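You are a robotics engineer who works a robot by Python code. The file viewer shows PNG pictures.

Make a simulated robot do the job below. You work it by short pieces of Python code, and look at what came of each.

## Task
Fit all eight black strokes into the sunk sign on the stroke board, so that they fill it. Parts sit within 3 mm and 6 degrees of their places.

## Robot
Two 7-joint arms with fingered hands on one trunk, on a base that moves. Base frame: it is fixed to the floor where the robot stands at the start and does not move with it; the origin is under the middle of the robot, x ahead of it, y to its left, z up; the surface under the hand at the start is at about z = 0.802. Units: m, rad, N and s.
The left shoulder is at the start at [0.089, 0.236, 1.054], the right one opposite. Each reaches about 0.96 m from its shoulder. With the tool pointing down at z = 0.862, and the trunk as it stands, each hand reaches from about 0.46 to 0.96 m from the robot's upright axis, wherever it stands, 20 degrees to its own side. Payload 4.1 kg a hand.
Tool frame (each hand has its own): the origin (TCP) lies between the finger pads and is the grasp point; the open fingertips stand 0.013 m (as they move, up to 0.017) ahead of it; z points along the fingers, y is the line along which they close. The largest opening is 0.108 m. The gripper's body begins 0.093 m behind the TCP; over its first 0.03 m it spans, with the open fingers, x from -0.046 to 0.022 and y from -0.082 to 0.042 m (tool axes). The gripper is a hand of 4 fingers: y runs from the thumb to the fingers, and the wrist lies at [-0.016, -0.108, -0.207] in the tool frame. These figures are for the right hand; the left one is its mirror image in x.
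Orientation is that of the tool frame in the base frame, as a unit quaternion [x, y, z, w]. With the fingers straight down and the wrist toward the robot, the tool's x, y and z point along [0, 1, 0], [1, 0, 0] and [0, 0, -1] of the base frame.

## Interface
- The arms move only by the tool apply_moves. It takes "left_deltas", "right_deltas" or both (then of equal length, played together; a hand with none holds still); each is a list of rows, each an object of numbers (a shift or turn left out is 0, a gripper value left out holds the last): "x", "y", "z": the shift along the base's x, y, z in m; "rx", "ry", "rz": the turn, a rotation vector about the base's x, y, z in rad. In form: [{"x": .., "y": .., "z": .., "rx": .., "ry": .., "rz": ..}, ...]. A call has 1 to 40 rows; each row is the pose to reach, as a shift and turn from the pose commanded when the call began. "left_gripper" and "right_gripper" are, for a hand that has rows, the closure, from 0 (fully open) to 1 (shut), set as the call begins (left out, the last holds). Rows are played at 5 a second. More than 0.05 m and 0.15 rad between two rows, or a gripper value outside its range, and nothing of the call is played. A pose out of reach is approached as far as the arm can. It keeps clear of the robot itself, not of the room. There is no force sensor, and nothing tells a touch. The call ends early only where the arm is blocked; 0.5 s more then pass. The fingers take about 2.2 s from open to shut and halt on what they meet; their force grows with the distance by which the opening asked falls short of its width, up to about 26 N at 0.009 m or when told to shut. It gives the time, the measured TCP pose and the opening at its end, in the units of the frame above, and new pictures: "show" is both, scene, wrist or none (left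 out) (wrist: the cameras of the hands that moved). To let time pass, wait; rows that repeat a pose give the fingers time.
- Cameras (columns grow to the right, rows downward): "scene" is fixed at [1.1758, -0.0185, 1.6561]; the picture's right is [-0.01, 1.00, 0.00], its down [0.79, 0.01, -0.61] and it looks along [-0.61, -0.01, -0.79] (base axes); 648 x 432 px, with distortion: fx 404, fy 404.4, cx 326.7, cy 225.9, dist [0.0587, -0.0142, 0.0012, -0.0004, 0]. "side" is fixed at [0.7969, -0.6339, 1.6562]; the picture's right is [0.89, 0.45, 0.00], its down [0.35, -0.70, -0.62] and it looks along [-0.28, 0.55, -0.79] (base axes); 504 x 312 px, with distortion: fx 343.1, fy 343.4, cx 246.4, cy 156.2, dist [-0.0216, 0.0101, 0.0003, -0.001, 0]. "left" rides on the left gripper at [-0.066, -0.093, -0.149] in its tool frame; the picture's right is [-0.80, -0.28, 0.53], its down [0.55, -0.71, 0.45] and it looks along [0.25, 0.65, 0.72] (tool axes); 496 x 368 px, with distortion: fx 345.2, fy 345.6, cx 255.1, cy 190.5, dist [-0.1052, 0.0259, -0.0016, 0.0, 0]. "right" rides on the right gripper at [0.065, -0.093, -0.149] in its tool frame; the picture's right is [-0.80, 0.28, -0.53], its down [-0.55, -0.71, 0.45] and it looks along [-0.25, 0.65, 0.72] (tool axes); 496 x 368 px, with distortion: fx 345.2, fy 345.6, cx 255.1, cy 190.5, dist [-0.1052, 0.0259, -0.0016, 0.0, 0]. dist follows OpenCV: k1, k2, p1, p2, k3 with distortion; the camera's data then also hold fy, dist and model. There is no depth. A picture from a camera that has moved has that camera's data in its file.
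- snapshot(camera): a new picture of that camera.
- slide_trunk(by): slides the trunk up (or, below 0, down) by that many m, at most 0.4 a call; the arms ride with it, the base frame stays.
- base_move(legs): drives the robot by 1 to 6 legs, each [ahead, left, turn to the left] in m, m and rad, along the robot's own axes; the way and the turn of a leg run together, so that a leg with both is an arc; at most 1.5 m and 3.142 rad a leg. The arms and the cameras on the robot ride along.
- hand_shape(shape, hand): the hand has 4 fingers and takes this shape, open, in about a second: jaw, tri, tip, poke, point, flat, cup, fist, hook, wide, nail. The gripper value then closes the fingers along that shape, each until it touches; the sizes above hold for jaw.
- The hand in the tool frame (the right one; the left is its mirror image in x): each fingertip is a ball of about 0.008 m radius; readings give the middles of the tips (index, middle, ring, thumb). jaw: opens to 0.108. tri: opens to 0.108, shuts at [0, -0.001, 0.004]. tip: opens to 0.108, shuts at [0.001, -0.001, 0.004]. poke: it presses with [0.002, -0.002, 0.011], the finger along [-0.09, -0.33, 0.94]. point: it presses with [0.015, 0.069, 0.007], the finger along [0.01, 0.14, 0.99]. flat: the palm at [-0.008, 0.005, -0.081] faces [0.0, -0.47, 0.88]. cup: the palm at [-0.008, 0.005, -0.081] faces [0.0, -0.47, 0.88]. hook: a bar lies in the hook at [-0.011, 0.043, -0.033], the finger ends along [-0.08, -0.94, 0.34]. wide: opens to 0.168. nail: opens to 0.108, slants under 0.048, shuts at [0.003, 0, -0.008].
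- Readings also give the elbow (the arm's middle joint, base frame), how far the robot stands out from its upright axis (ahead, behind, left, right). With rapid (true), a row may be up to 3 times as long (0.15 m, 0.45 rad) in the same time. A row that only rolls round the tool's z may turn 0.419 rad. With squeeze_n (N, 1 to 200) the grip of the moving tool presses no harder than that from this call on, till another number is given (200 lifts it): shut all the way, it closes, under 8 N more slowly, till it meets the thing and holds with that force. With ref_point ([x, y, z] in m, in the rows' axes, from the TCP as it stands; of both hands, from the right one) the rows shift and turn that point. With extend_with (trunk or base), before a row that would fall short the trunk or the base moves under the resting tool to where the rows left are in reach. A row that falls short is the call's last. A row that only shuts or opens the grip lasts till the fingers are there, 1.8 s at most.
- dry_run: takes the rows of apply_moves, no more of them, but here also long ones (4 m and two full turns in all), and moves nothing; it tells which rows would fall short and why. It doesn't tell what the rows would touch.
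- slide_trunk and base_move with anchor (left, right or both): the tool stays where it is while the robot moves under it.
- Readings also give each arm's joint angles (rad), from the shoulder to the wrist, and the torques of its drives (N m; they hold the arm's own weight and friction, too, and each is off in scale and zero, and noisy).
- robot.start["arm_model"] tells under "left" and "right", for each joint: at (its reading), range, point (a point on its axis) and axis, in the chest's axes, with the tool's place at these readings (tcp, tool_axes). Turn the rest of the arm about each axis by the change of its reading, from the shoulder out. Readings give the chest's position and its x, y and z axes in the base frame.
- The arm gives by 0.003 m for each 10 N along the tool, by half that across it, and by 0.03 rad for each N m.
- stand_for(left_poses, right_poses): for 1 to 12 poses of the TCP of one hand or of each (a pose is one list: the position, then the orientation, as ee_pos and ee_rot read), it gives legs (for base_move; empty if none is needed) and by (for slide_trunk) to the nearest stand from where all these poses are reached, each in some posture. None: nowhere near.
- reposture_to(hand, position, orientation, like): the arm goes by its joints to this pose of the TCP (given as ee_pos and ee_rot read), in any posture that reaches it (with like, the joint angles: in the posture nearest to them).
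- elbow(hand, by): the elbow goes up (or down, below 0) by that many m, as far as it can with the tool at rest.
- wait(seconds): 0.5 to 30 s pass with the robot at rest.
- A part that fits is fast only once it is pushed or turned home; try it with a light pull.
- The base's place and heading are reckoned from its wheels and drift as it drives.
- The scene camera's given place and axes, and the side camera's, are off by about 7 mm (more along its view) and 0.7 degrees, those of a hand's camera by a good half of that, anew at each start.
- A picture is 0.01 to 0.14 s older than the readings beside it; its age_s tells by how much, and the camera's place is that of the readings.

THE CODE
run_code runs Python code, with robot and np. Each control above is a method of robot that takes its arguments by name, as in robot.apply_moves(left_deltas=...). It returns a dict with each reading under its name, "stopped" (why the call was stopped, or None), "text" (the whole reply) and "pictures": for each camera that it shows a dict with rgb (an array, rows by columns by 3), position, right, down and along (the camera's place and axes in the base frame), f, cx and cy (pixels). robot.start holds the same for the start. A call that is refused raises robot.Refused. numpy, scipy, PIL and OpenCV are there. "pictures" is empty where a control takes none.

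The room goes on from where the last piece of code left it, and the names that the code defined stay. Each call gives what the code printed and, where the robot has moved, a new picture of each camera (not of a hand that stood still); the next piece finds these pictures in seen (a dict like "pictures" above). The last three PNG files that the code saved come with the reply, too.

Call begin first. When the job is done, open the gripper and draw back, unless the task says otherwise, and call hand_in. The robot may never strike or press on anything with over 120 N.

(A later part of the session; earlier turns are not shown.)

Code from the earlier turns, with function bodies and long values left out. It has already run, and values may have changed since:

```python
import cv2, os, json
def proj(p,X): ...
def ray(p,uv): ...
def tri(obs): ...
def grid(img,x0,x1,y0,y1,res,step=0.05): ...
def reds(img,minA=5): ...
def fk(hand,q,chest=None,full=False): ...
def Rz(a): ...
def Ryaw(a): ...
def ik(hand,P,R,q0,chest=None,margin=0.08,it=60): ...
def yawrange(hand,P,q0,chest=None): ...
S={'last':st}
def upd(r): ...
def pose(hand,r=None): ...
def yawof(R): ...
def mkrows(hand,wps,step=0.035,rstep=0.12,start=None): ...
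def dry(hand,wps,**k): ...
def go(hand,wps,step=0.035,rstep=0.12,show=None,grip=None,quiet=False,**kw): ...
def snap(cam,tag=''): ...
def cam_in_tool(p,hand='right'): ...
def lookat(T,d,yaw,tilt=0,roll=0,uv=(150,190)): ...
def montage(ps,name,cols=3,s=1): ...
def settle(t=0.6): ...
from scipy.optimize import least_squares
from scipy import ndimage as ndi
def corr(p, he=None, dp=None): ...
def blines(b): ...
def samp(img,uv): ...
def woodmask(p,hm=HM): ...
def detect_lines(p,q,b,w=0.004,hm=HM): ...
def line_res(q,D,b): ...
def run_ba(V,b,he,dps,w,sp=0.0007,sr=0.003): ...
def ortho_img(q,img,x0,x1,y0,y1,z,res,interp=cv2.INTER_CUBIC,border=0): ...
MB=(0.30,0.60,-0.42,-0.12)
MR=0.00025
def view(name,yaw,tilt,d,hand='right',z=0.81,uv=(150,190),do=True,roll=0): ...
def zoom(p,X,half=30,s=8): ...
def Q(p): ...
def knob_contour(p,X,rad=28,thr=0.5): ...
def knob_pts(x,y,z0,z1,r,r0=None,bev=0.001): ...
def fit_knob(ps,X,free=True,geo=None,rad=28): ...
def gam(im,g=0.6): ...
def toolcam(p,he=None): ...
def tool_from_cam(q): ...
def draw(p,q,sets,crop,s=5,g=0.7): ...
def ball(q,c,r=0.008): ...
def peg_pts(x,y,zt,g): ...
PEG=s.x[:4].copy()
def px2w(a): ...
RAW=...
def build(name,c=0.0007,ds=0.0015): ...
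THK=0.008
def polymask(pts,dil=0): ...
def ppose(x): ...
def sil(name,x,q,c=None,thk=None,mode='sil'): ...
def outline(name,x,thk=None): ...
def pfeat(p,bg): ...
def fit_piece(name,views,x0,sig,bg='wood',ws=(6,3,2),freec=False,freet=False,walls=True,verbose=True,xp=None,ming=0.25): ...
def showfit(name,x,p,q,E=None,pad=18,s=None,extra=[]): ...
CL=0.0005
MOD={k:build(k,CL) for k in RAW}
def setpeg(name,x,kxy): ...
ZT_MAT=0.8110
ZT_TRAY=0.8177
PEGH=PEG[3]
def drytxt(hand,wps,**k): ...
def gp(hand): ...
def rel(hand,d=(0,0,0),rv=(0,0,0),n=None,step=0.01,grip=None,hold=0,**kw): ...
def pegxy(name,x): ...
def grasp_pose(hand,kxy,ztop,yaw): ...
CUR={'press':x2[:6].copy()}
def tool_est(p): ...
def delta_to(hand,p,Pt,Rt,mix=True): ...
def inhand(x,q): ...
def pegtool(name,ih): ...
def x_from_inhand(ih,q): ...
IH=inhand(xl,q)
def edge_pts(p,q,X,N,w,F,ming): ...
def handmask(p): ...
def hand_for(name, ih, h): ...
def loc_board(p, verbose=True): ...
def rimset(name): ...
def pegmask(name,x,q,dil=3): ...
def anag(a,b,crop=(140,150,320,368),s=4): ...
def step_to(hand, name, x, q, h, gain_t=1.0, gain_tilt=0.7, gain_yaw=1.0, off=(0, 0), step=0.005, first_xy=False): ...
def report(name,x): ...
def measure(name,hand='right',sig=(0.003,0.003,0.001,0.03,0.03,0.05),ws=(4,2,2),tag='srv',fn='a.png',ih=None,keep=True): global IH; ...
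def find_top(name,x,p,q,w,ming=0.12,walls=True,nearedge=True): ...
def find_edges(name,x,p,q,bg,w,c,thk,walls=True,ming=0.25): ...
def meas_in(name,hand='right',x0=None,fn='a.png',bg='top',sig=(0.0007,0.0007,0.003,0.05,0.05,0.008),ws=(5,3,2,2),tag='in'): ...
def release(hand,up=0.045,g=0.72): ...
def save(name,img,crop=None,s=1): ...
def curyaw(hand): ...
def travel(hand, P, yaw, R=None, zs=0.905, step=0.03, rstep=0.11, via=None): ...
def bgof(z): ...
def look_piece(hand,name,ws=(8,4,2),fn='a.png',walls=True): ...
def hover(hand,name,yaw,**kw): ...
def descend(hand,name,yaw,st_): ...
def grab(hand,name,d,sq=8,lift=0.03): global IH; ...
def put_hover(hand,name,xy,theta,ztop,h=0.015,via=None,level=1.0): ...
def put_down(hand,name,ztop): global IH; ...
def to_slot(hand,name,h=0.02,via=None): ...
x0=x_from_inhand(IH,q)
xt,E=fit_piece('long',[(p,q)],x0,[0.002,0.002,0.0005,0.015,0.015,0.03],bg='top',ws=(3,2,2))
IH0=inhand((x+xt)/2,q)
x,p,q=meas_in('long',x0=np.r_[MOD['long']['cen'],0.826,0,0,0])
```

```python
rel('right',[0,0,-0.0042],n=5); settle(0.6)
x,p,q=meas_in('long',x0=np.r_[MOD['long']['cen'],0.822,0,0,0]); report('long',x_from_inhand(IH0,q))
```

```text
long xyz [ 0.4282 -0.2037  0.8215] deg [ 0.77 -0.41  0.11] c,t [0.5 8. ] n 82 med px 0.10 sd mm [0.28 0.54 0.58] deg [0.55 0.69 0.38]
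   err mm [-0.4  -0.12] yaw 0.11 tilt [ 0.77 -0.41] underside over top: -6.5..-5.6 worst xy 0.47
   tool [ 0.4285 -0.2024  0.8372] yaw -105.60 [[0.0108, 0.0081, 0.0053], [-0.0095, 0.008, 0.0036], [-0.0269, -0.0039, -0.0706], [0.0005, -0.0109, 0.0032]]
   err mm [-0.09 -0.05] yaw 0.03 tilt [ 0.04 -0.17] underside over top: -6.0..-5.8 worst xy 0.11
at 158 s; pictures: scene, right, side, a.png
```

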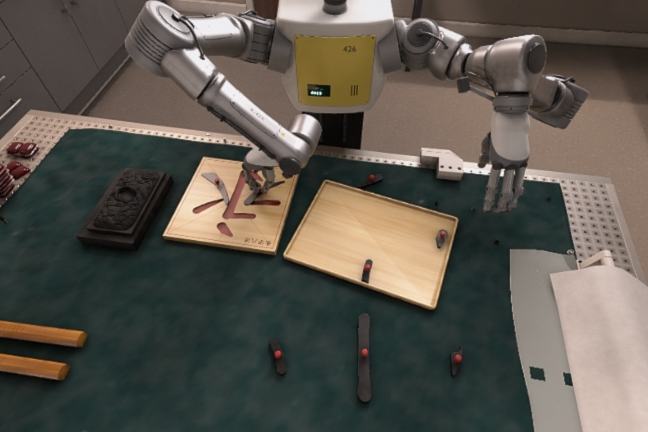

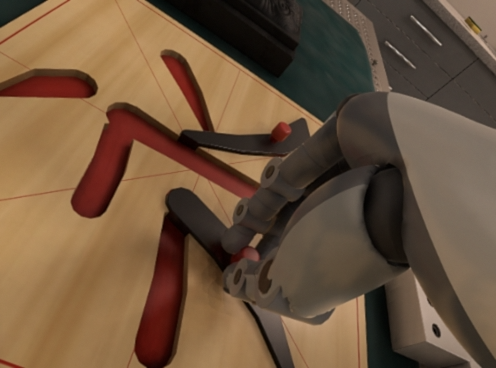

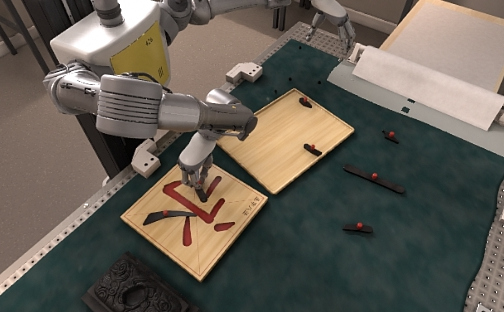

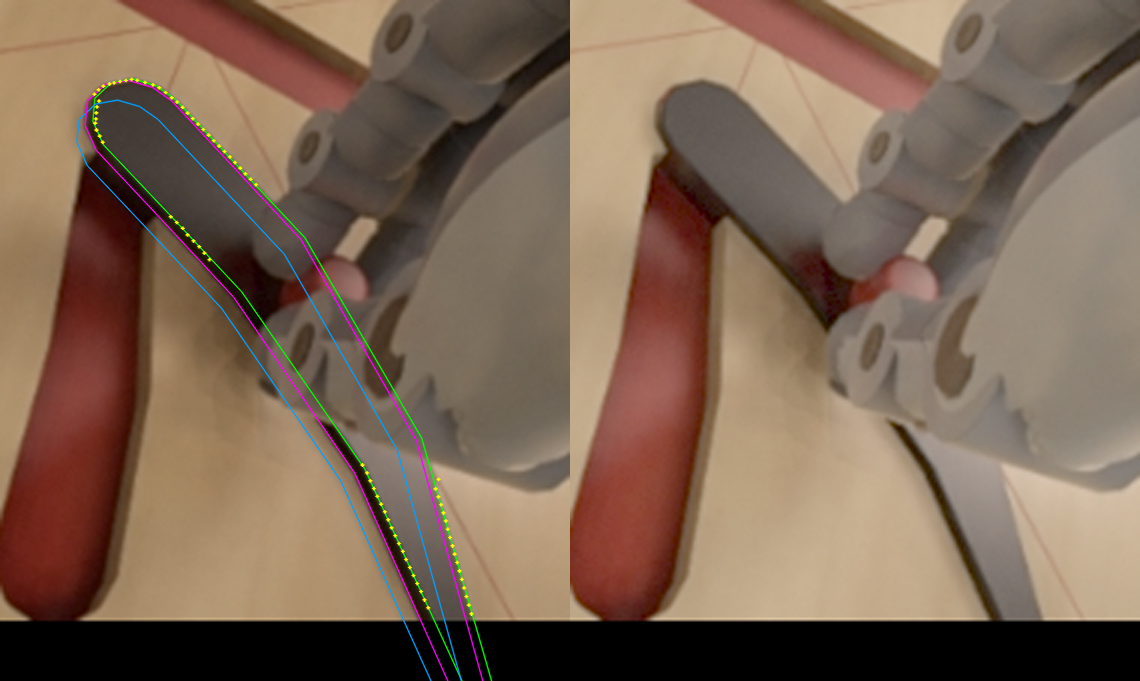

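```python
rel('right',[0,0,-0.0008],n=2)
release('right',0.07)
x,p,q=meas_in('long',x0=x)
for nm,yaws in (('vert',(20,10,0,-10)),('rise',(-40,-25,-10))):
    for y in yaws:
        Pg,Rg=grasp_pose('right',pegxy(nm,CUR[nm]),ZT_MAT,y)
        print(nm,y,drytxt('right',[((0.65,-0.1,0.91),Ryaw(-45)),(np.r_[Pg[:2],0.90],Rg),(Pg,None)]))
```

```text
open 0.0299 [[0.0089, 0.0226, 0.0052], [-0.0087, 0.0232, 0.0034], [-0.0268, -0.0075, -0.0602], [-0.001, -0.0235, 0.0028]]
long xyz [ 0.4285 -0.2041  0.8206] deg [ 2.19 -2.1  -0.06] c,t [0.5 8. ] n 104 med px 0.08 sd mm [0.26 0.46 0.78] deg [0.66 0.82 0.39]
   err mm [-0.09 -0.51] yaw -0.06 tilt [ 2.19 -2.1 ] underside over top: -7.9..-6.1 worst xy 0.31
   tool [ 0.4292 -0.2027  0.9061] yaw -105.59 [[0.0089, 0.0226, 0.0052], [-0.0087, 0.0232, 0.0034], [-0.0268, -0.0075, -0.0602], [-0.001, -0.0235, 0.0028]]
vert 20 right hand would fall short: row 10, 11, 12 (row 10: joint 7 at its end (1 is at the shoulder); short by 0.016 m and 0.07 rad; another posture of the arm reaches the last pose; with extend_with the robot looks for a place from which the rows are in reach)
vert 10 right hand would fall short: row 10, 11, 12 (row 10: joint 4 at its end (1 is at the shoulder); short by 0.009 m and 0.035 rad; another posture of the arm reaches the last pose; with extend_with the robot looks for a place from which the rows are in reach)
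vert 0 right hand would fall short: row 10, 11, 12 (row 10: joint 4 at its end (1 is at the shoulder); short by 0.011 m and 0.017 rad; another posture of the arm reaches the last pose; with extend_with the robot looks for a place from which the rows are in reach)
vert -10 right hand would fall short: row 10, 11, 12 (row 10: joint 4 at its end (1 is at the shoulder); short by 0.019 m and 0.035 rad; no clear posture reaches the last pose from here; it does with the base 0.1 m ahead and 0.0 to the left; it does with the tool turned by [0.297, -0.436, 0.0] rad about the base axes; with extend_with the robot looks for a place from which the rows are in reach)
rise -40 every row is in reach
rise -25 every row is in reach
rise -10 every row is in reach
at 164 s; pictures: scene, right, side, a.png
```

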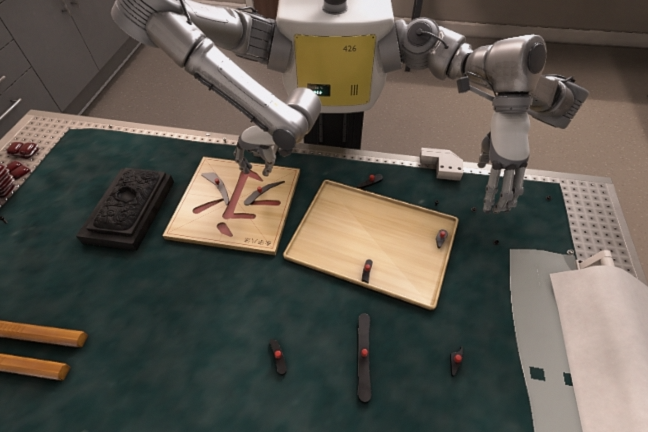

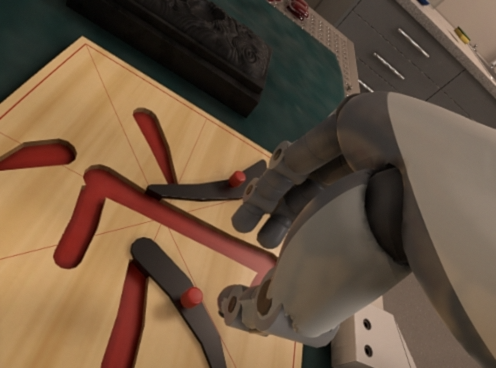

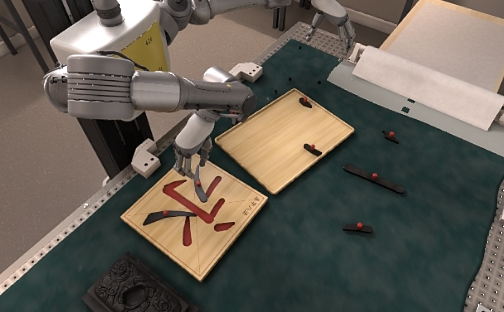

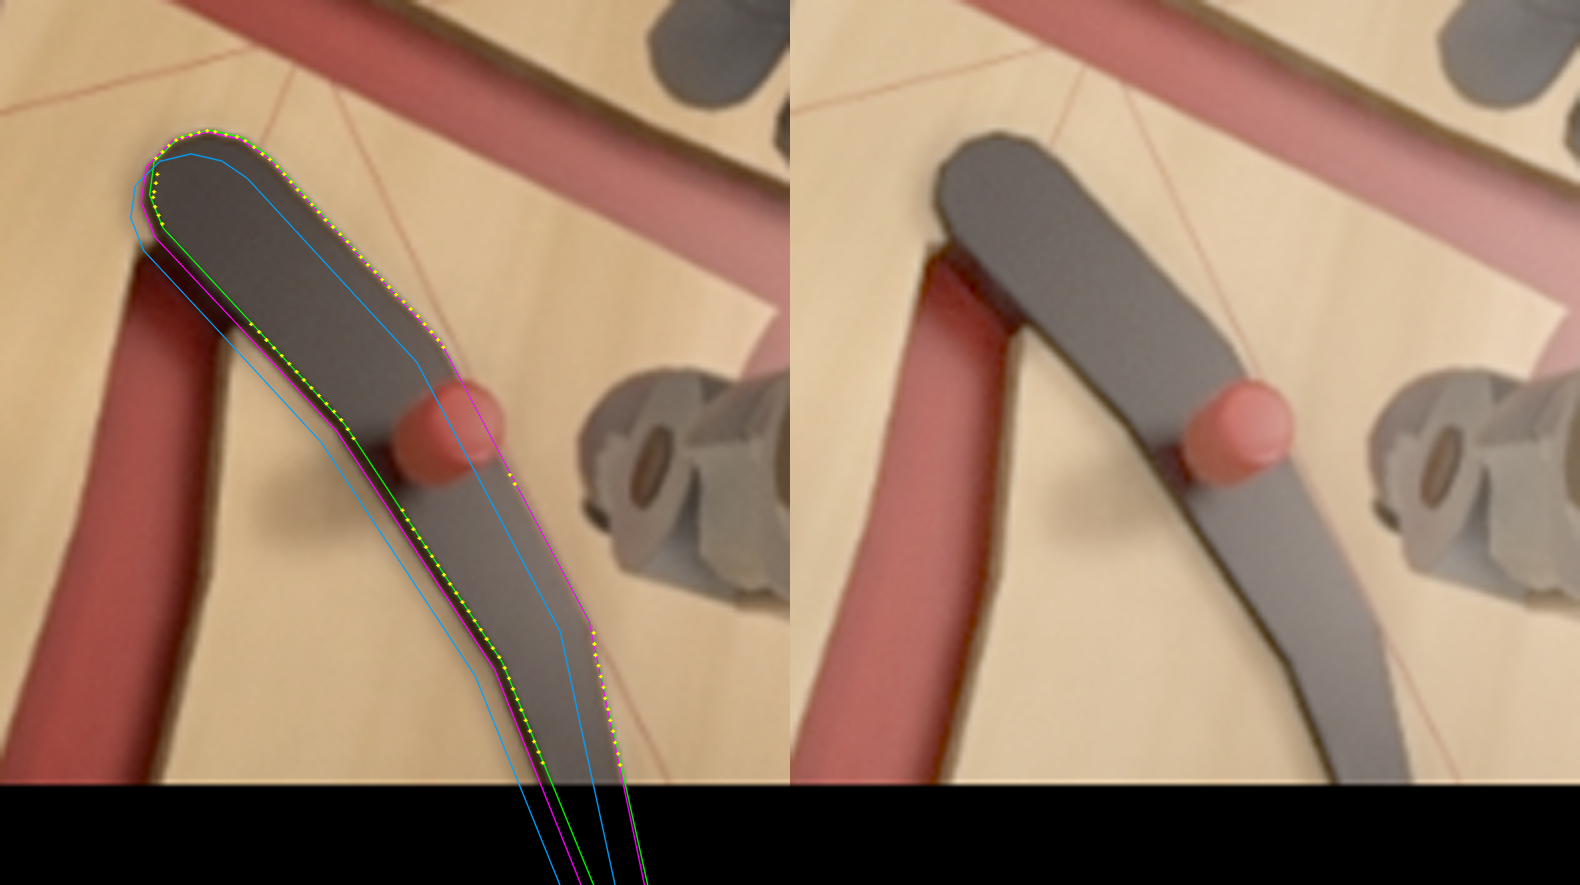

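```python
st_=hover('right','rise',-30)
d=descend('right','rise',-30,st_)
assert np.linalg.norm(d)<0.003
x,p,q=grab('right','rise',d,sq=8)
```

```text
rise xyz [ 0.8796 -0.1205  0.811 ] deg [ -0.     0.   -69.86] c,t [0.5 8. ] n 62 med px 0.19 sd mm [0.21 0.17 0.3 ] deg [0.   0.   0.36]
   peg by outline [ 0.8788 -0.1201] by head [ 0.8787 -0.1201] rms 0.61
d [  0.    0.7 -29.2] [-0.15 -0.05 -0.14]
rise xyz [ 0.8801 -0.1224  0.811 ] deg [ -0.    -0.   -69.28] c,t [0.5 8. ] n 38 med px 0.14 sd mm [0.22 0.21 0.3 ] deg [0.   0.   0.59]
   peg by outline [ 0.8792 -0.122 ] by head [ 0.8793 -0.122 ] rms 0.81
left [-0.6 -0.1  0.6] [-0.08 -0.03 -0.16]
[[0.0099, 0.0047, 0.0041], [-0.0101, 0.0092, 0.0037], [-0.0272, -0.0045, -0.0697], [0.0014, -0.0116, 0.003]] 0.0038
rise xyz [ 0.8781 -0.1214  0.8108] deg [  0.11  -0.22 -75.3 ] c,t [0.5 8. ] n 50 med px 0.24 sd mm [0.43 0.31 0.58] deg [1.11 1.07 0.74]
peg in tool [-0.8  0.2  3.8]
[[0.0097, 0.0055, 0.0042], [-0.0094, 0.009, 0.0043], [-0.0278, -0.0043, -0.0711], [0.0015, -0.0109, 0.0032]]
rise xyz [ 0.876  -0.1203  0.8422] deg [  0.14   0.89 -74.18] c,t [0.5 8. ] n 52 med px 0.22 sd mm [0.67 0.43 0.77] deg [2.53 2.04 1.43]
peg in tool [-1.3  0.   4.1]
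at 178 s; pictures: scene, right, side, a.png
```

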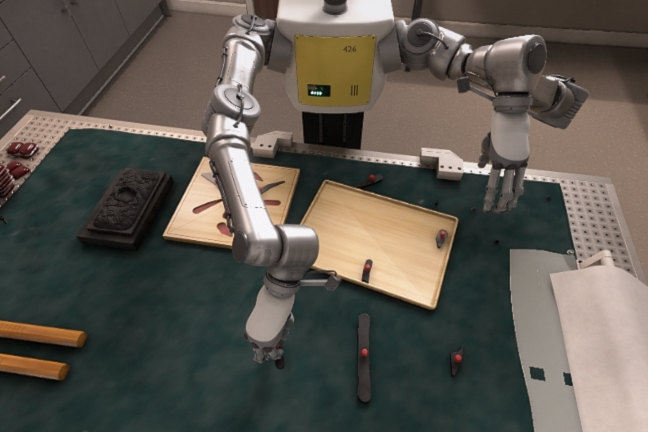

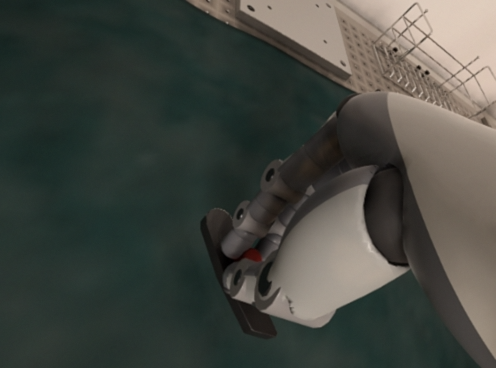

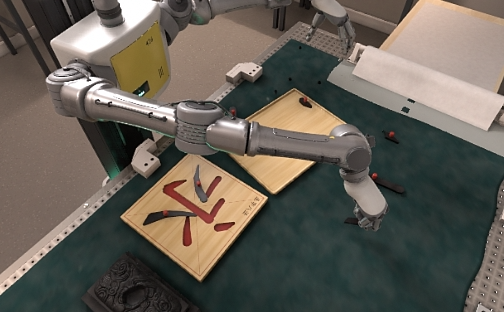

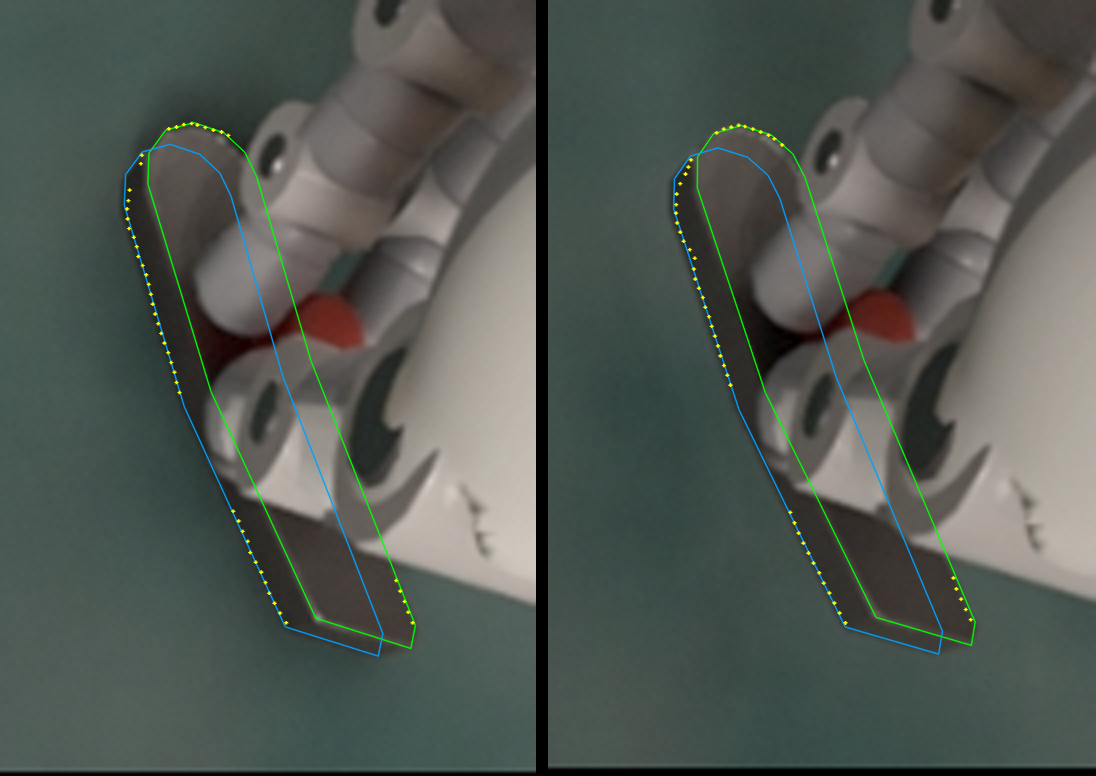

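```python
put_hover('right','rise',(0.55,0.02),-35,ZT_TRAY)
put_down('right','rise',ZT_TRAY)
def topview(name,yaw,tilt=30,d=0.24,hand='right',fn='b.png'):
    P,R,dn=lookat((*CUR[name][:2],CUR[name][2]),d,yaw,tilt)
    P0_,_=pose(hand); go(hand,[(np.r_[P0_[:2],max(P0_[2],0.885)],None),(P,R)],quiet=True,step=0.025); settle()
    p=snap(hand,name+'top'); q=Q(p); x0=CUR[name]
    x,E=fit_piece(name,[(p,q)],x0,[0.02,0.02,0.0004,1e-5,1e-5,0.3],ws=(8,4,2),bg=bgof(x0[2])); CUR[name]=x[:6].copy(); z=x[2]
    k,e=fit_knob([p],(*pegxy(name,x),z+0.01),False,(z+PEGH-PEG[1],z+PEGH,0.0063)); setpeg(name,x,k)
    # picture of the stroke in the sign map's pixel frame
    M=MOD[name]; a=np.array(RAW[name])[:,:2]; lo=a.min(0)-30; hi=a.max(0)+30; s=min(4,1300/max(hi-lo))
    U,Vv=np.meshgrid(np.arange(lo[0],hi[0],1/s),np.arange(lo[1],hi[1],1/s)); W=px2w(np.stack([U,Vv],-1))-M['cen']; t,Rp=ppose(x)
    uv=proj(q,np.concatenate([W,0*W[...,:1]],-1)@Rp.T+t).astype(np.float32); im=gam(cv2.remap(p['rgb'],uv[...,0],uv[...,1],cv2.INTER_CUBIC))
    pp=M['poly']+M['cen']; pp=np.c_[(MB[3]-pp[:,1])/MR,(MB[1]-pp[:,0])/MR]
    cv2.polylines(im,[np.round((pp-lo)*s).astype(np.int32)],True,(0,255,0),1,cv2.LINE_AA)
    for u in range(int(np.ceil(lo[0]/20)*20),int(hi[0]),20): cv2.putText(im,str(u),(int((u-lo[0])*s)-12,22),0,0.4,(0,0,255),1); cv2.line(im,(int((u-lo[0])*s),0),(int((u-lo[0])*s),9),(0,0,255))
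    for v in range(int(np.ceil(lo[1]/20)*20),int(hi[1]),20): cv2.putText(im,str(v),(11,int((v-lo[1])*s)+4),0,0.4,(0,0,255),1); cv2.line(im,(0,int((v-lo[1])*s)),(9,int((v-lo[1])*s)),(0,0,255))
    save(fn,im); print('lo',lo,'s',s)
    return p,x
pt,xt=topview('rise',-40)
```

```text
put at [0.549 0.021 0.847] yaw 9.3
rise xyz [0.5496 0.0212 0.8303] deg [ -0.85   1.06 -34.16] c,t [0.5 8. ] n 54 med px 0.06 sd mm [0.57 0.41 0.7 ] deg [1.62 1.77 1.16]
open 0.0292 [[0.0098, 0.0216, 0.0044], [-0.0094, 0.0222, 0.0043], [-0.0267, -0.0068, -0.0598], [-0.0014, -0.0246, 0.0035]]
rise xyz [0.5505 0.0196 0.8176] deg [ -0.     0.   -30.15] c,t [0.5 8. ] n 69 med px 0.06 sd mm [0.19 0.12 0.29] deg [0.   0.   0.22]
   peg by outline [0.5495 0.0195] by head [0.5504 0.02  ] rms 0.46
rise xyz [0.5488 0.021  0.8174] deg [ -0.    -0.   -30.44] c,t [0.5 8. ] n 83 med px 0.15 sd mm [0.09 0.12 0.39] deg [0.   0.   0.15]
rise peg [-0.3  0.3]
lo [ 76 470] s 3.3678756476683938
at 196 s; pictures: scene, right, side, a.png, b.png
```

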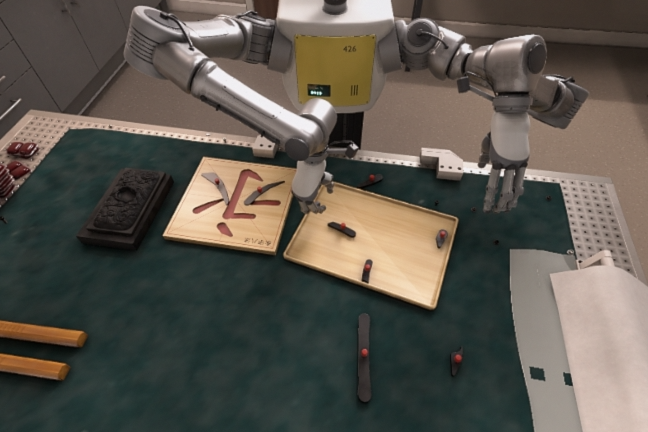

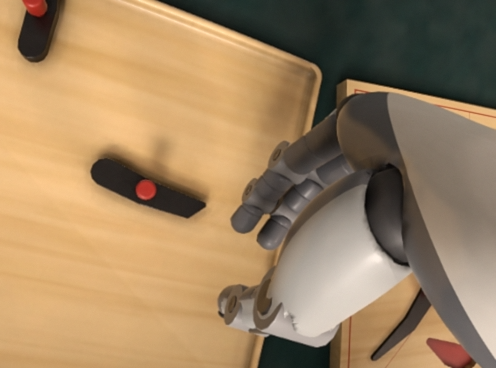

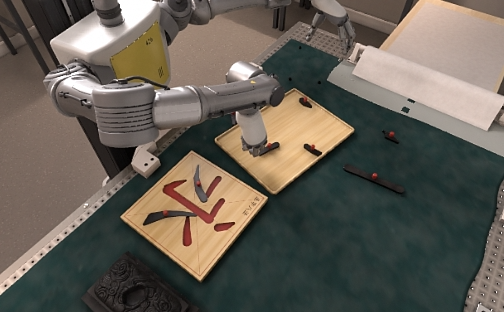

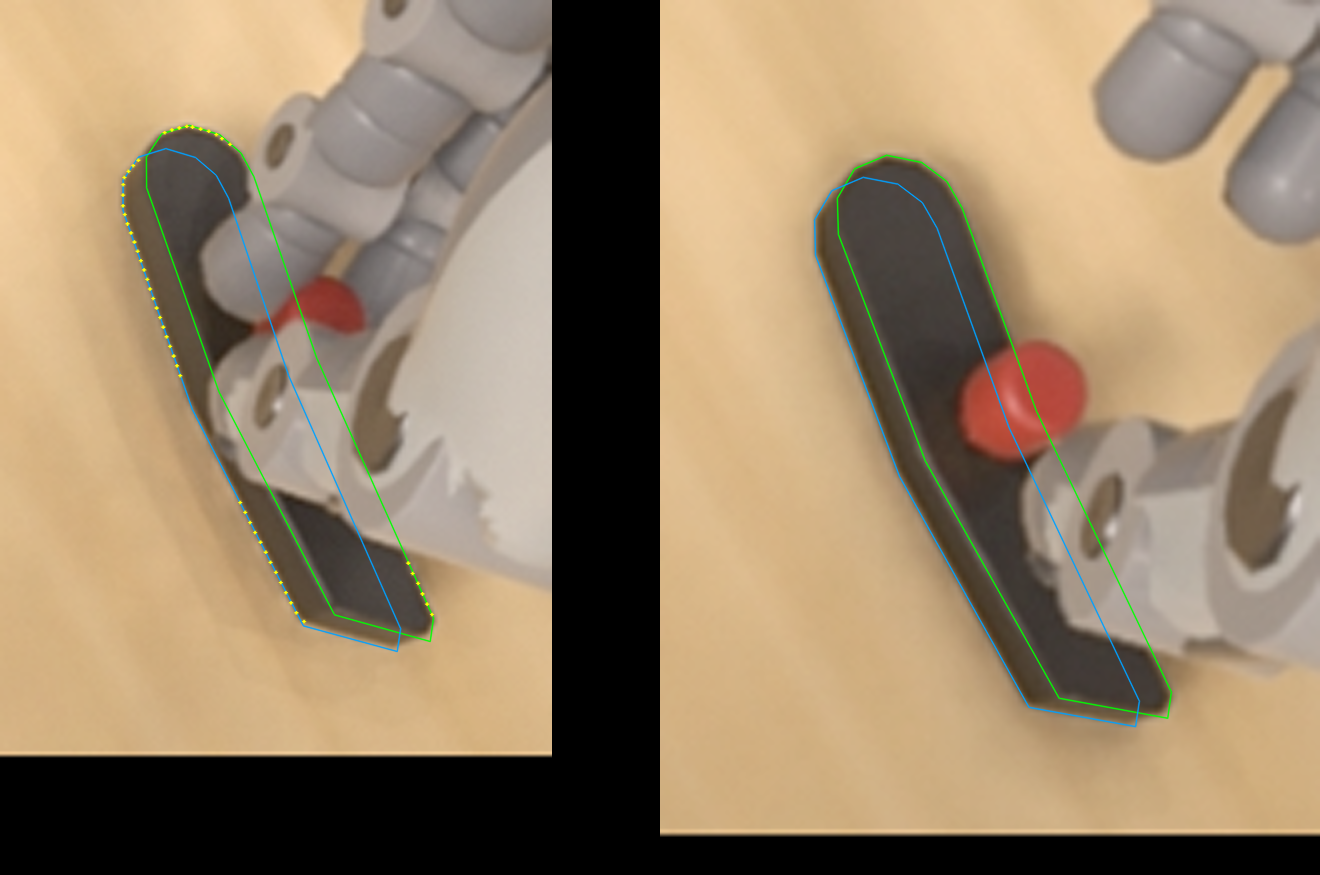

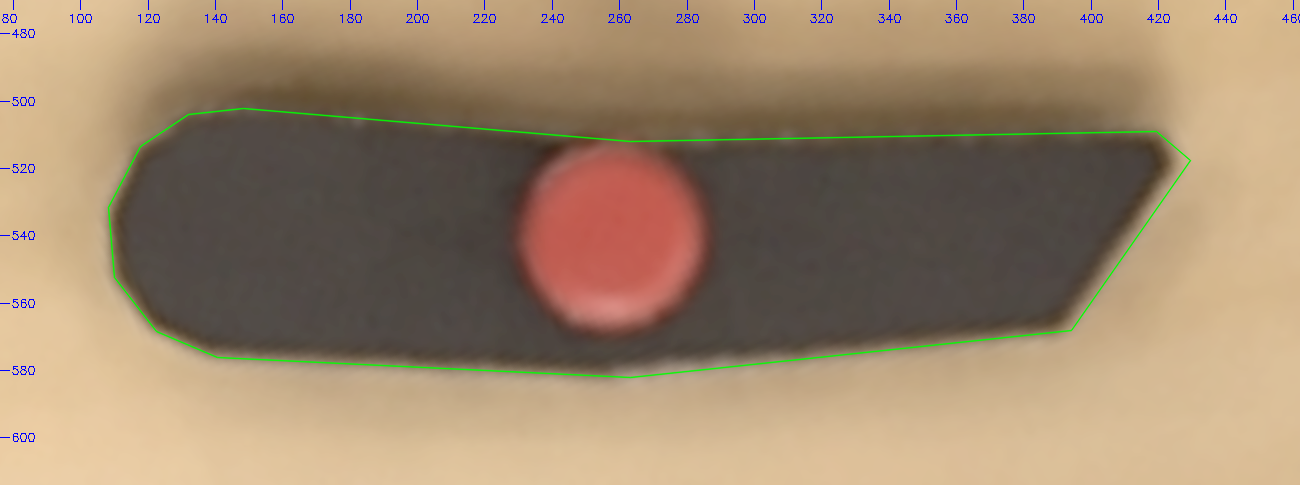

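```python
HOOK={'f':None}
def fit_piece(name,views,x0,sig,bg='wood',ws=(6,3,2),freec=False,freet=False,walls=True,verbose=True,xp=None,ming=0.25,extra=None):
    x=np.r_[x0[:6],CL,THK]; xp=x.copy() if xp is None else np.r_[xp[:6],CL,THK]
    sg=np.r_[sig,0.001 if freec else 1e-6,0.003 if freet else 1e-6]
    for w in ws:
        Es=[find_edges(name,x[:6],p,q,bg,w,x[6],x[7],walls,ming) for p,q in views]
        def res(x):
            r=[]
            for (p,q),(idx,near,uv,nu) in zip(views,Es):
                top,n,dn=sil(name,x[:6],q,x[6],x[7]); r.append(((proj(q,top[idx]+near[:,None]*dn)-uv)*nu).sum(1))
            return np.concatenate(r)
        sc=max(0.3,w/8)
        def f(x):
            e=res(x)/sc; return np.r_[0.5*np.sign(e)*np.sqrt(np.log1p(e*e)),(x-xp)/sg,extra(x) if extra else []]
        s=least_squares(f,x,x_scale=np.minimum(sg,[1e-3]*3+[1e-2]*3+[1e-3]*2),max_nfev=40); x=s.x
    e=res(x); sd=np.sqrt(np.diag(np.linalg.pinv(s.jac.T@s.jac)))
    if verbose: print(name,'xyz',np.round(x[:3],4),'deg',np.round(np.degrees(x[3:6]),2),'n',len(e),'med px %.2f'%np.median(np.abs(e)),'sd mm',np.round(sd[:3]*1e3,2),'deg',np.round(np.degrees(sd[3:6]),2),np.round(extra(x),1) if extra else '')
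    return x,Es
PD=np.array([[np.cos(a),np.sin(a)] for a in np.radians([-75,-60,-45,-30])])
def peg_world(name,x):
    t,R=ppose(x); pg=MOD[name]['peg']; return peg_pts(pg[0],pg[1],PEGH,PEG)@R.T+t
def peg_extra(name,p,q,x0,sd=0.6):
    t,R=ppose(x0); c=knob_contour(p,t+R@np.r_[MOD[name]['peg'],PEGH-0.003],rad=17)
    if c is None: return None,None
    dirs=PD*[1 if p['cam']=='right' else -1,1]; sup=(c@dirs.T).max(0)
    def ex(x):
        e=((proj(q,peg_world(name,x))@dirs.T).max(0)-sup)/sd; return np.sign(e)*np.sqrt(2*np.log1p(e*e/2))
    return ex,c
def fit_held(name,p,q,x0,sig,bg,ws=(5,3,2),ming=0.25,usepeg=True):
    ex,c=peg_extra(name,p,q,x0) if usepeg else (None,None)
    x,E=fit_piece(name,[(p,q)],x0,list(sig),bg=bg,ws=ws,ming=ming,extra=ex)
    hull=cv2.convexHull(proj(q,peg_world(name,x)).astype(np.float32)).reshape(-1,2)
    sets=[(hull,(255,255,255),'l')]+([(c,(0,255,255),'l')] if c is not None else [])
    return x,E,sets
def grab(hand,name,d,sq=8,lift=0.03):
    global IH
    if np.linalg.norm(d)>0.0005: rel(hand,d*0.8)
    rel(hand,grip=1.0,squeeze_n=sq); settle(1.0); print(S['last'][hand+'_fingertips'],S['last'][hand+'_gripper_width'])
    p=snap(hand,'closed'); q=Q(p); x0=CUR[name]; bg=bgof(x0[2]); mg=0.15 if bg=='mat' else 0.25
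    x,E,sets=fit_held(name,p,q,x0,[0.004,0.004,0.0005,0.02,0.02,0.08],bg,(7,4,2),mg); IH=inhand(x,q); print('peg in tool',np.round(pegtool(name,IH)*1e3,1))
    im=showfit(name,x,p,q,E[0],pad=30,extra=sets)
    rel(hand,[0,0,lift],step=0.006); settle(0.8); print(S['last'][hand+'_fingertips'])
    p=snap(hand,'lift'); q=Q(p)
    x,E,sets=fit_held(name,p,q,x_from_inhand(IH,q),[0.002,0.002,0.0005,0.05,0.05,0.08],bg,(6,3,2),mg); IH=inhand(x,q); print('peg in tool',np.round(pegtool(name,IH)*1e3,1))
    montage([im,showfit(name,x,p,q,E[0],pad=30,extra=sets)],'a.png',cols=2)
    return x,p,q
def measure(name,hand='right',sig=(0.002,0.002,0.0005,0.02,0.02,0.04),ws=(4,2,2),tag='srv',fn='a.png',bg='wood',usepeg=True):
    global IH
    p=snap(hand,tag); q=loc_board(p); x0=x_from_inhand(IH,q)
    x,E,sets=fit_held(name,p,q,x0,sig,bg,ws,usepeg=usepeg); report(name,x); IH=inhand(x,q); print('   peg in tool',np.round(pegtool(name,IH)*1e3,1))
    if fn: save(fn,showfit(name,x,p,q,E[0],pad=25,extra=[rimset(name)]+sets))
    return x,p,q
st_=hover('right','rise',-72,zs=0.885)
d=descend('right','rise',-72,st_)
assert np.linalg.norm(d)<0.003
x,p,q=grab('right','rise',d,sq=8)
```

```text
rise xyz [0.5501 0.0215 0.8177] deg [ -0.    -0.   -30.51] n 59 med px 0.09 sd mm [0.11 0.17 0.29] deg [0.   0.   0.24] 
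   peg by outline [0.5501 0.0219] by head [0.55   0.0216] rms 0.50
d [  1.    1.2 -28.4] [ 0.11  0.22 -0.2 ]
rise xyz [0.5496 0.0208 0.8177] deg [ -0.    -0.   -30.23] n 38 med px 0.11 sd mm [0.2  0.22 0.3 ] deg [0.   0.   0.57] 
   peg by outline [0.5495 0.0211] by head [0.5492 0.0206] rms 0.91
left [-0.3 -1.2 -1. ] [-0.34 -0.44  0.32]
[[0.009, 0.0056, 0.0038], [-0.0096, 0.0097, 0.0034], [-0.0274, -0.0054, -0.0697], [0.0009, -0.0106, 0.0028]] 0.005
rise xyz [0.5493 0.0222 0.8181] deg [  1.07   0.86 -33.37] n 47 med px 0.19 sd mm [0.22 0.3  0.46] deg [0.98 1.02 0.68] [-0.1 -1.1 -1.1 -1.1]
peg in tool [-1.6  1.2  4.3]
[[0.009, 0.0052, 0.0038], [-0.0097, 0.0087, 0.0034], [-0.0274, -0.0054, -0.0697], [0.0009, -0.0106, 0.0028]]
rise xyz [0.5493 0.0222 0.8477] deg [  1.36   2.41 -34.46] n 48 med px 0.20 sd mm [0.22 0.3  0.47] deg [1.64 1.84 0.8 ] [ 0.2 -1.  -1.2 -1.1]
peg in tool [-1.3  1.2  4.2]
at 207 s; pictures: scene, right, side, a.png
```

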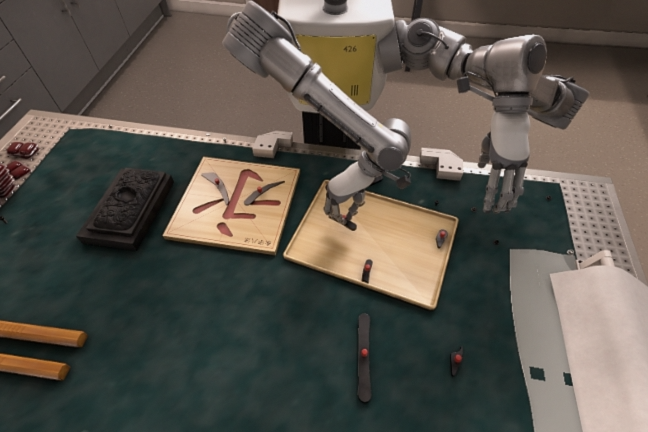

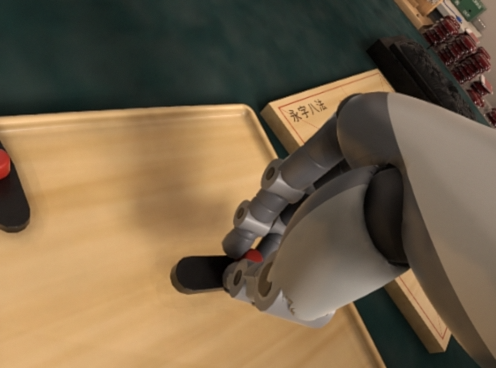

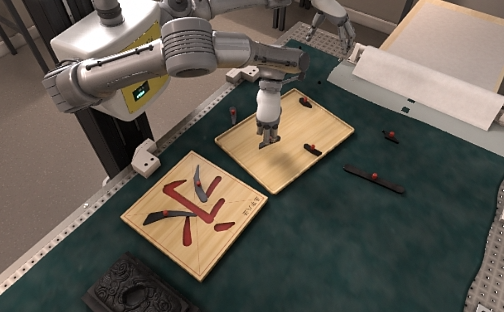

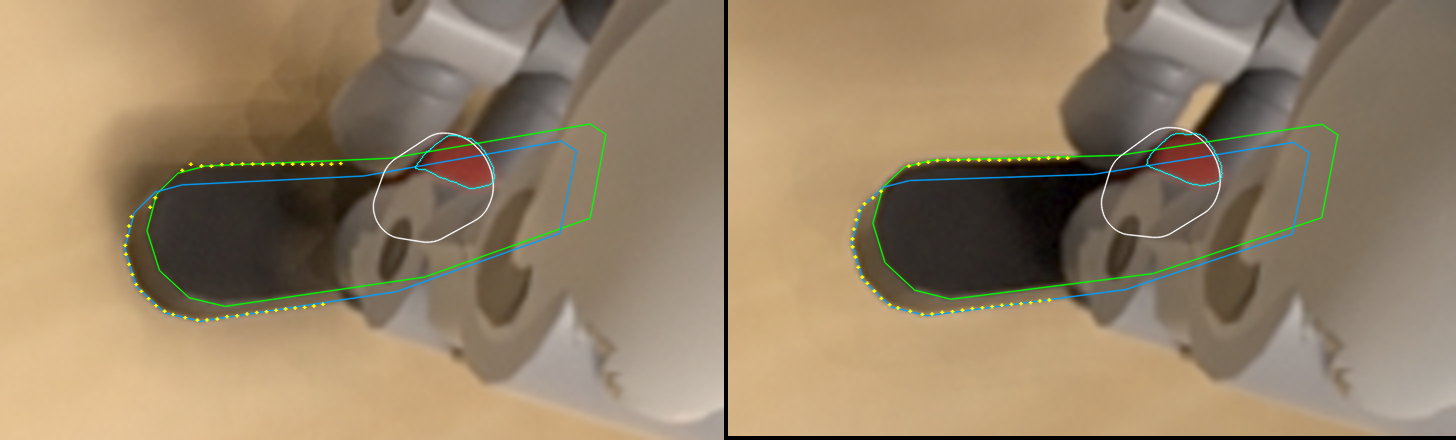

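```python
_pe=peg_extra
def peg_extra(name,p,q,x0,sd=0.6,bias=0.7):
    t,R=ppose(x0); c=knob_contour(p,t+R@np.r_[MOD[name]['peg'],PEGH-0.003],rad=17)
    if c is None: return None,None
    dirs=PD*[1 if p['cam']=='right' else -1,1]; sup=(c@dirs.T).max(0)-bias
    def ex(x):
        e=((proj(q,peg_world(name,x))@dirs.T).max(0)-sup)/sd; return np.sign(e)*np.sqrt(2*np.log1p(e*e/2))
    return ex,c
def to_slot(hand,name,h=0.02,via=None):
    Pt,Rt=hand_for(name,IH,h); y=yawof(Rt); c=-90 if hand=='right' else 90; y=(y-c+180)%360-180+c
    print('slot',np.round(Pt,3),'yaw %.1f'%y)
    travel(hand,Pt,y,R=Rt,step=0.02,rstep=0.08,via=via,zs=0.90); settle(0.5)
    return measure(name,hand,ws=(6,3,2),sig=(0.002,0.002,0.0004,0.035,0.035,0.06),fn='a.png')
x,p,q=to_slot('right','rise',h=0.022)
step_to('right','rise',x,q,0.004); settle(0.8)
x,p,q=measure('rise',fn='b.png',sig=(0.001,0.001,0.0003,0.012,0.012,0.03),ws=(3,2,2))
```

```text
slot [ 0.464 -0.183  0.865] yaw -37.8
board fix [ 1.  -0.4  0.7  0.5  0.5 -1. ] n 94 [28  8  0 35 21  0  0  2] med mm 0.03 sd [0.17 0.06 0.18 0.87 0.69 0.51]
rise xyz [ 0.4633 -0.1852  0.8478] deg [-0.26  0.05  1.88] n 21 med px 0.09 sd mm [0.28 0.37 0.38] deg [1.84 1.3  0.83] [ 0.5 -0.3 -0.3  0.1]
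   err mm [-1.3  -0.43] yaw 1.88 tilt [-0.26  0.05] underside over top: 19.9..20.2 worst xy 2.59
   peg in tool [-1.6  0.7  4.2]
step mm [  1.36   0.38 -16.06] deg [ 0.18 -0.04 -1.88]
board fix [ 0.3  1.1  1.5  0.3  0.1 -1.8] n 83 [29  0  0 30 21  0  1  2] med mm 0.04 sd [0.17 0.11 0.24 0.86 0.89 0.59]
rise xyz [ 0.4652 -0.1843  0.832 ] deg [-0.37 -0.13  0.24] n 20 med px 0.11 sd mm [0.27 0.38 0.29] deg [0.68 0.64 0.69] [ 0.1 -0.7 -0.2  0.7]
   err mm [0.67 0.48] yaw 0.24 tilt [-0.37 -0.13] underside over top: 4.0..4.6 worst xy 0.98
   peg in tool [-1.6  0.8  4.2]
at 216 s; pictures: scene, right, side, a.png, b.png
```

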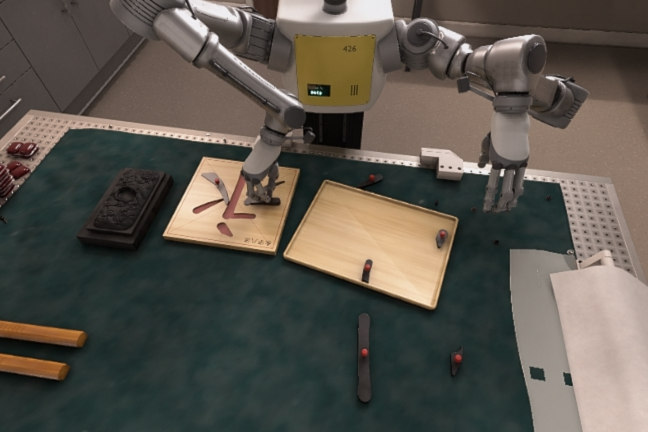

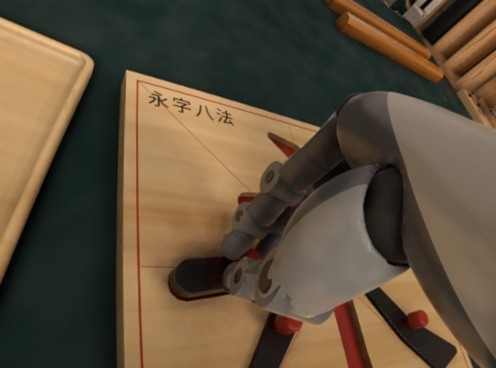

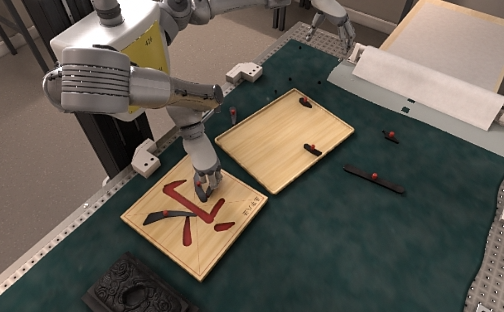

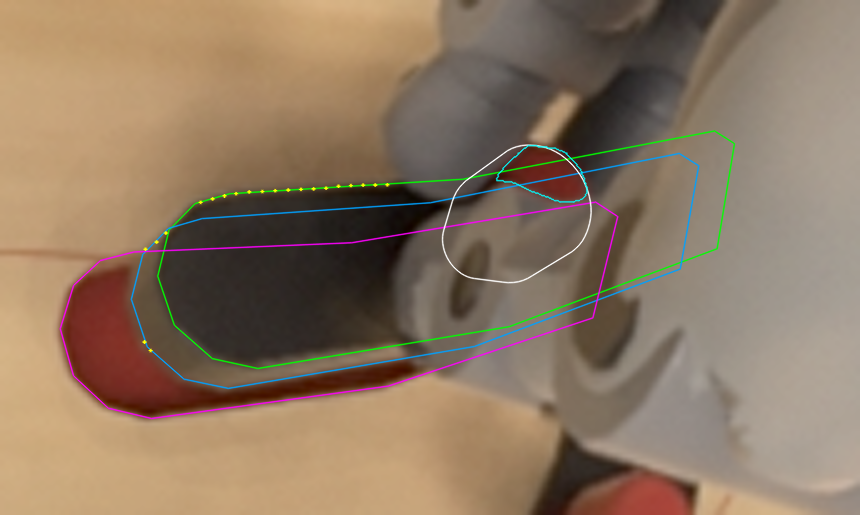

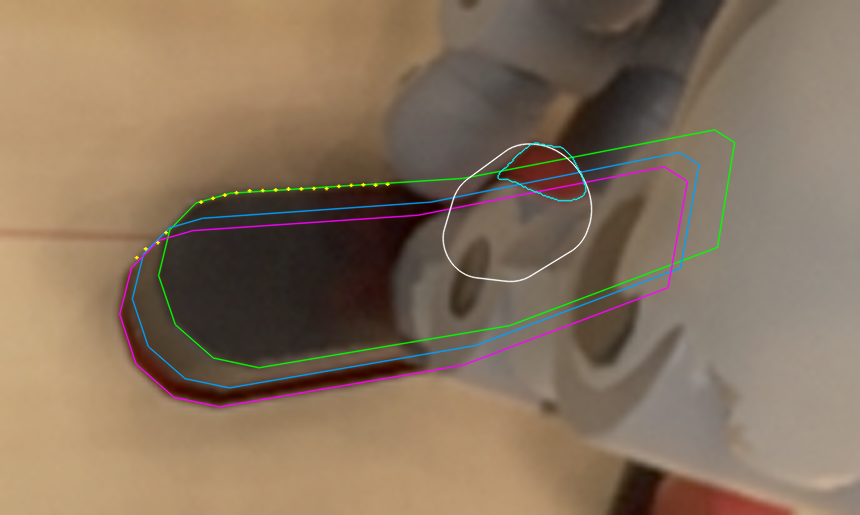

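```python
def find_abs(name,x,p,q,w,walls=True):
    top,n,dn=sil(name,x,q); near=((q['position']-top)*n).sum(1)>0
    X=top+near[:,None]*dn; uv=proj(q,X); tn=np.cross(n,dn/np.linalg.norm(dn)); tu=proj(q,X+tn*1e-4)-uv; tu/=np.linalg.norm(tu,axis=1,keepdims=True)+1e-12
    nu=np.c_[-tu[:,1],tu[:,0]]; nu*=np.sign(((proj(q,X+n*1e-4)-uv)*nu).sum(1))[:,None]
    o=np.arange(-w-1,w+1.01,0.25); G=uv[:,None]+nu[:,None]*o[None,:,None]
    f=p['rgb'].astype(np.float32)@np.array([0.3,0.59,0.11],np.float32); pr=(samp(f,G)+samp(f,G+tu[:,None])+samp(f,G-tu[:,None]))/3
    occ=samp((handmask(p)|pegmask(name,x,q)).astype(np.float32),G)
    g=np.abs(ndi.gaussian_filter1d(np.nan_to_num(pr),2.0,order=1,axis=1,mode='nearest')*4)
    k=4+np.argmax(g[:,4:-4],1); i=np.arange(len(k)); gm=g[i,k]
    off=o[k]+0.25*0.5*(g[i,k-1]-g[i,k+1])/(g[i,k-1]-2*gm+g[i,k+1]-1e-9)
    ok=(~np.isnan(pr).any(1))&(np.nan_to_num(occ,nan=1).max(1)<0.5)&(gm>5)&(k>4)&(k<len(o)-5)
    a,bm=outline(name,x); pm_=np.zeros((368*2,496*2),np.uint8)
    for fr in np.linspace(0,1,5): cv2.fillPoly(pm_,[np.round(proj(q,a+(bm-a)*fr)*2).astype(np.int32)],1)
    ok&=np.nan_to_num(samp(pm_.astype(np.float32),(uv+nu*1.6)*2),nan=1)<0.5
    if walls: ok&=MOD[name]['wall']
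    idx=np.where(ok)[0]
    return idx,near[idx],(uv+nu*off[:,None])[idx],nu[idx]
_fe2=find_edges
def find_edges(name,x,p,q,bg,w,c,thk,walls=True,ming=0.25):
    if bg=='abs': return find_abs(name,x,p,q,w,walls) if w<1.9 else _fe2(name,x,p,q,'wood',w,c,thk,walls,ming)
    return _fe2(name,x,p,q,bg,w,c,thk,walls,ming)
xa,E,sets=fit_held('rise',p,q,x,(0.001,0.001,0.0003,0.02,0.02,0.03),'abs',(1.5,1.25)); report('rise',xa); IH=inhand(xa,q)
step_to('right','rise',xa,q,0.002,gain_tilt=0.3); settle(0.7)
x,p,q=measure('rise',sig=(0.001,0.001,0.0003,0.008,0.008,0.02),ws=(1.5,1.0),bg='abs')
```

```text
rise xyz [ 0.4655 -0.1836  0.8321] deg [-0.3   0.31  0.94] n 44 med px 0.11 sd mm [0.19 0.24 0.28] deg [1.04 0.85 0.53] [ 0.4 -0.9 -0.9 -0.4]
   err mm [0.92 1.17] yaw 0.94 tilt [-0.3   0.31] underside over top: 4.1..4.6 worst xy 2.00
step mm [-0.92 -1.19 -2.36] deg [ 0.09 -0.09 -0.94]
board fix [-0.3  0.8 -0.2  0.3  0.1 -0.7] n 83 [30  0  0 29 20  0  2  2] med mm 0.03 sd [0.15 0.09 0.23 0.8  0.95 0.57]
rise xyz [ 0.4642 -0.1848  0.8297] deg [-0.05  0.56  0.73] n 33 med px 0.19 sd mm [0.23 0.19 0.29] deg [0.45 0.44 0.56] [-0.2 -1.2 -1.2 -0.5]
   err mm [-0.33 -0.05] yaw 0.73 tilt [-0.05  0.56] underside over top: 1.9..2.1 worst xy 0.90
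   peg in tool [-0.7  0.4  4. ]
at 217 s; pictures: scene, side, a.png
```

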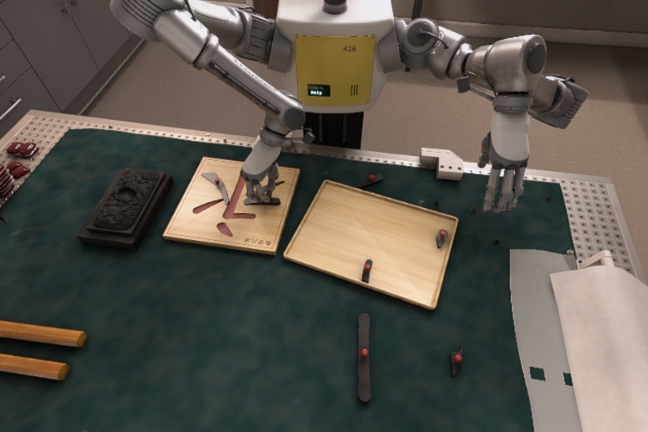

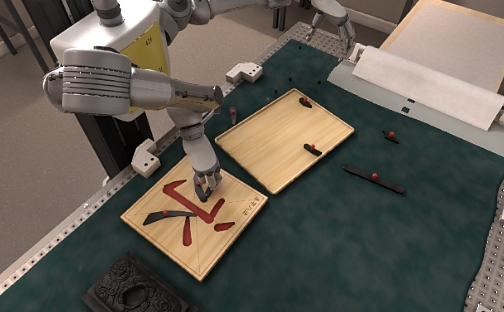

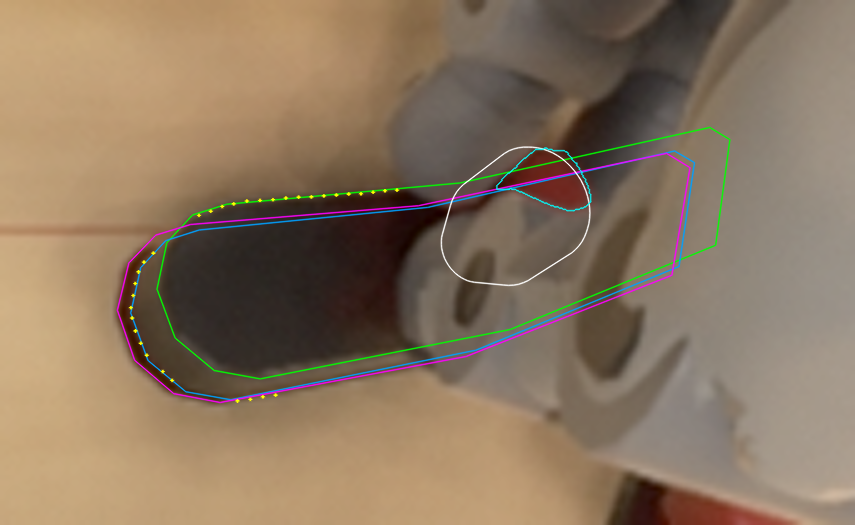

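```python
IH0=IH
step_to('right','rise',x,q,0.001,gain_tilt=0.0); rel('right',[0,0,-0.0032],n=4); settle(0.6)
x,p,q=meas_in('rise',x0=np.r_[MOD['rise']['cen'],0.8255,0,0,0],ws=(3,2,2),sig=(0.0007,0.0007,0.001,0.04,0.04,0.015)); report('rise',x_from_inhand(IH0,q))
```

```text
step mm [ 0.35  0.05 -1.02] deg [ 0.   -0.   -0.73]
rise xyz [ 0.4644 -0.1847  0.8258] deg [ 0.35 -1.47  0.02] n 33 med px 0.21 sd mm [0.31 0.49 0.85] deg [1.63 2.03 0.61] 
   err mm [-0.14  0.03] yaw 0.02 tilt [ 0.35 -1.47] underside over top: -2.3..-1.5 worst xy 0.12
   tool [ 0.4647 -0.1838  0.8409] yaw -41.35 [[0.0086, 0.0033, 0.0041], [-0.0086, 0.0074, 0.0039], [-0.0272, -0.0037, -0.0708], [0.0017, -0.0126, 0.0031]]
   err mm [ 0.25 -0.15] yaw -0.27 tilt [-0.07  0.64] underside over top: -1.6..-1.3 worst xy 0.38
at 220 s; pictures: scene, right, side, a.png
```

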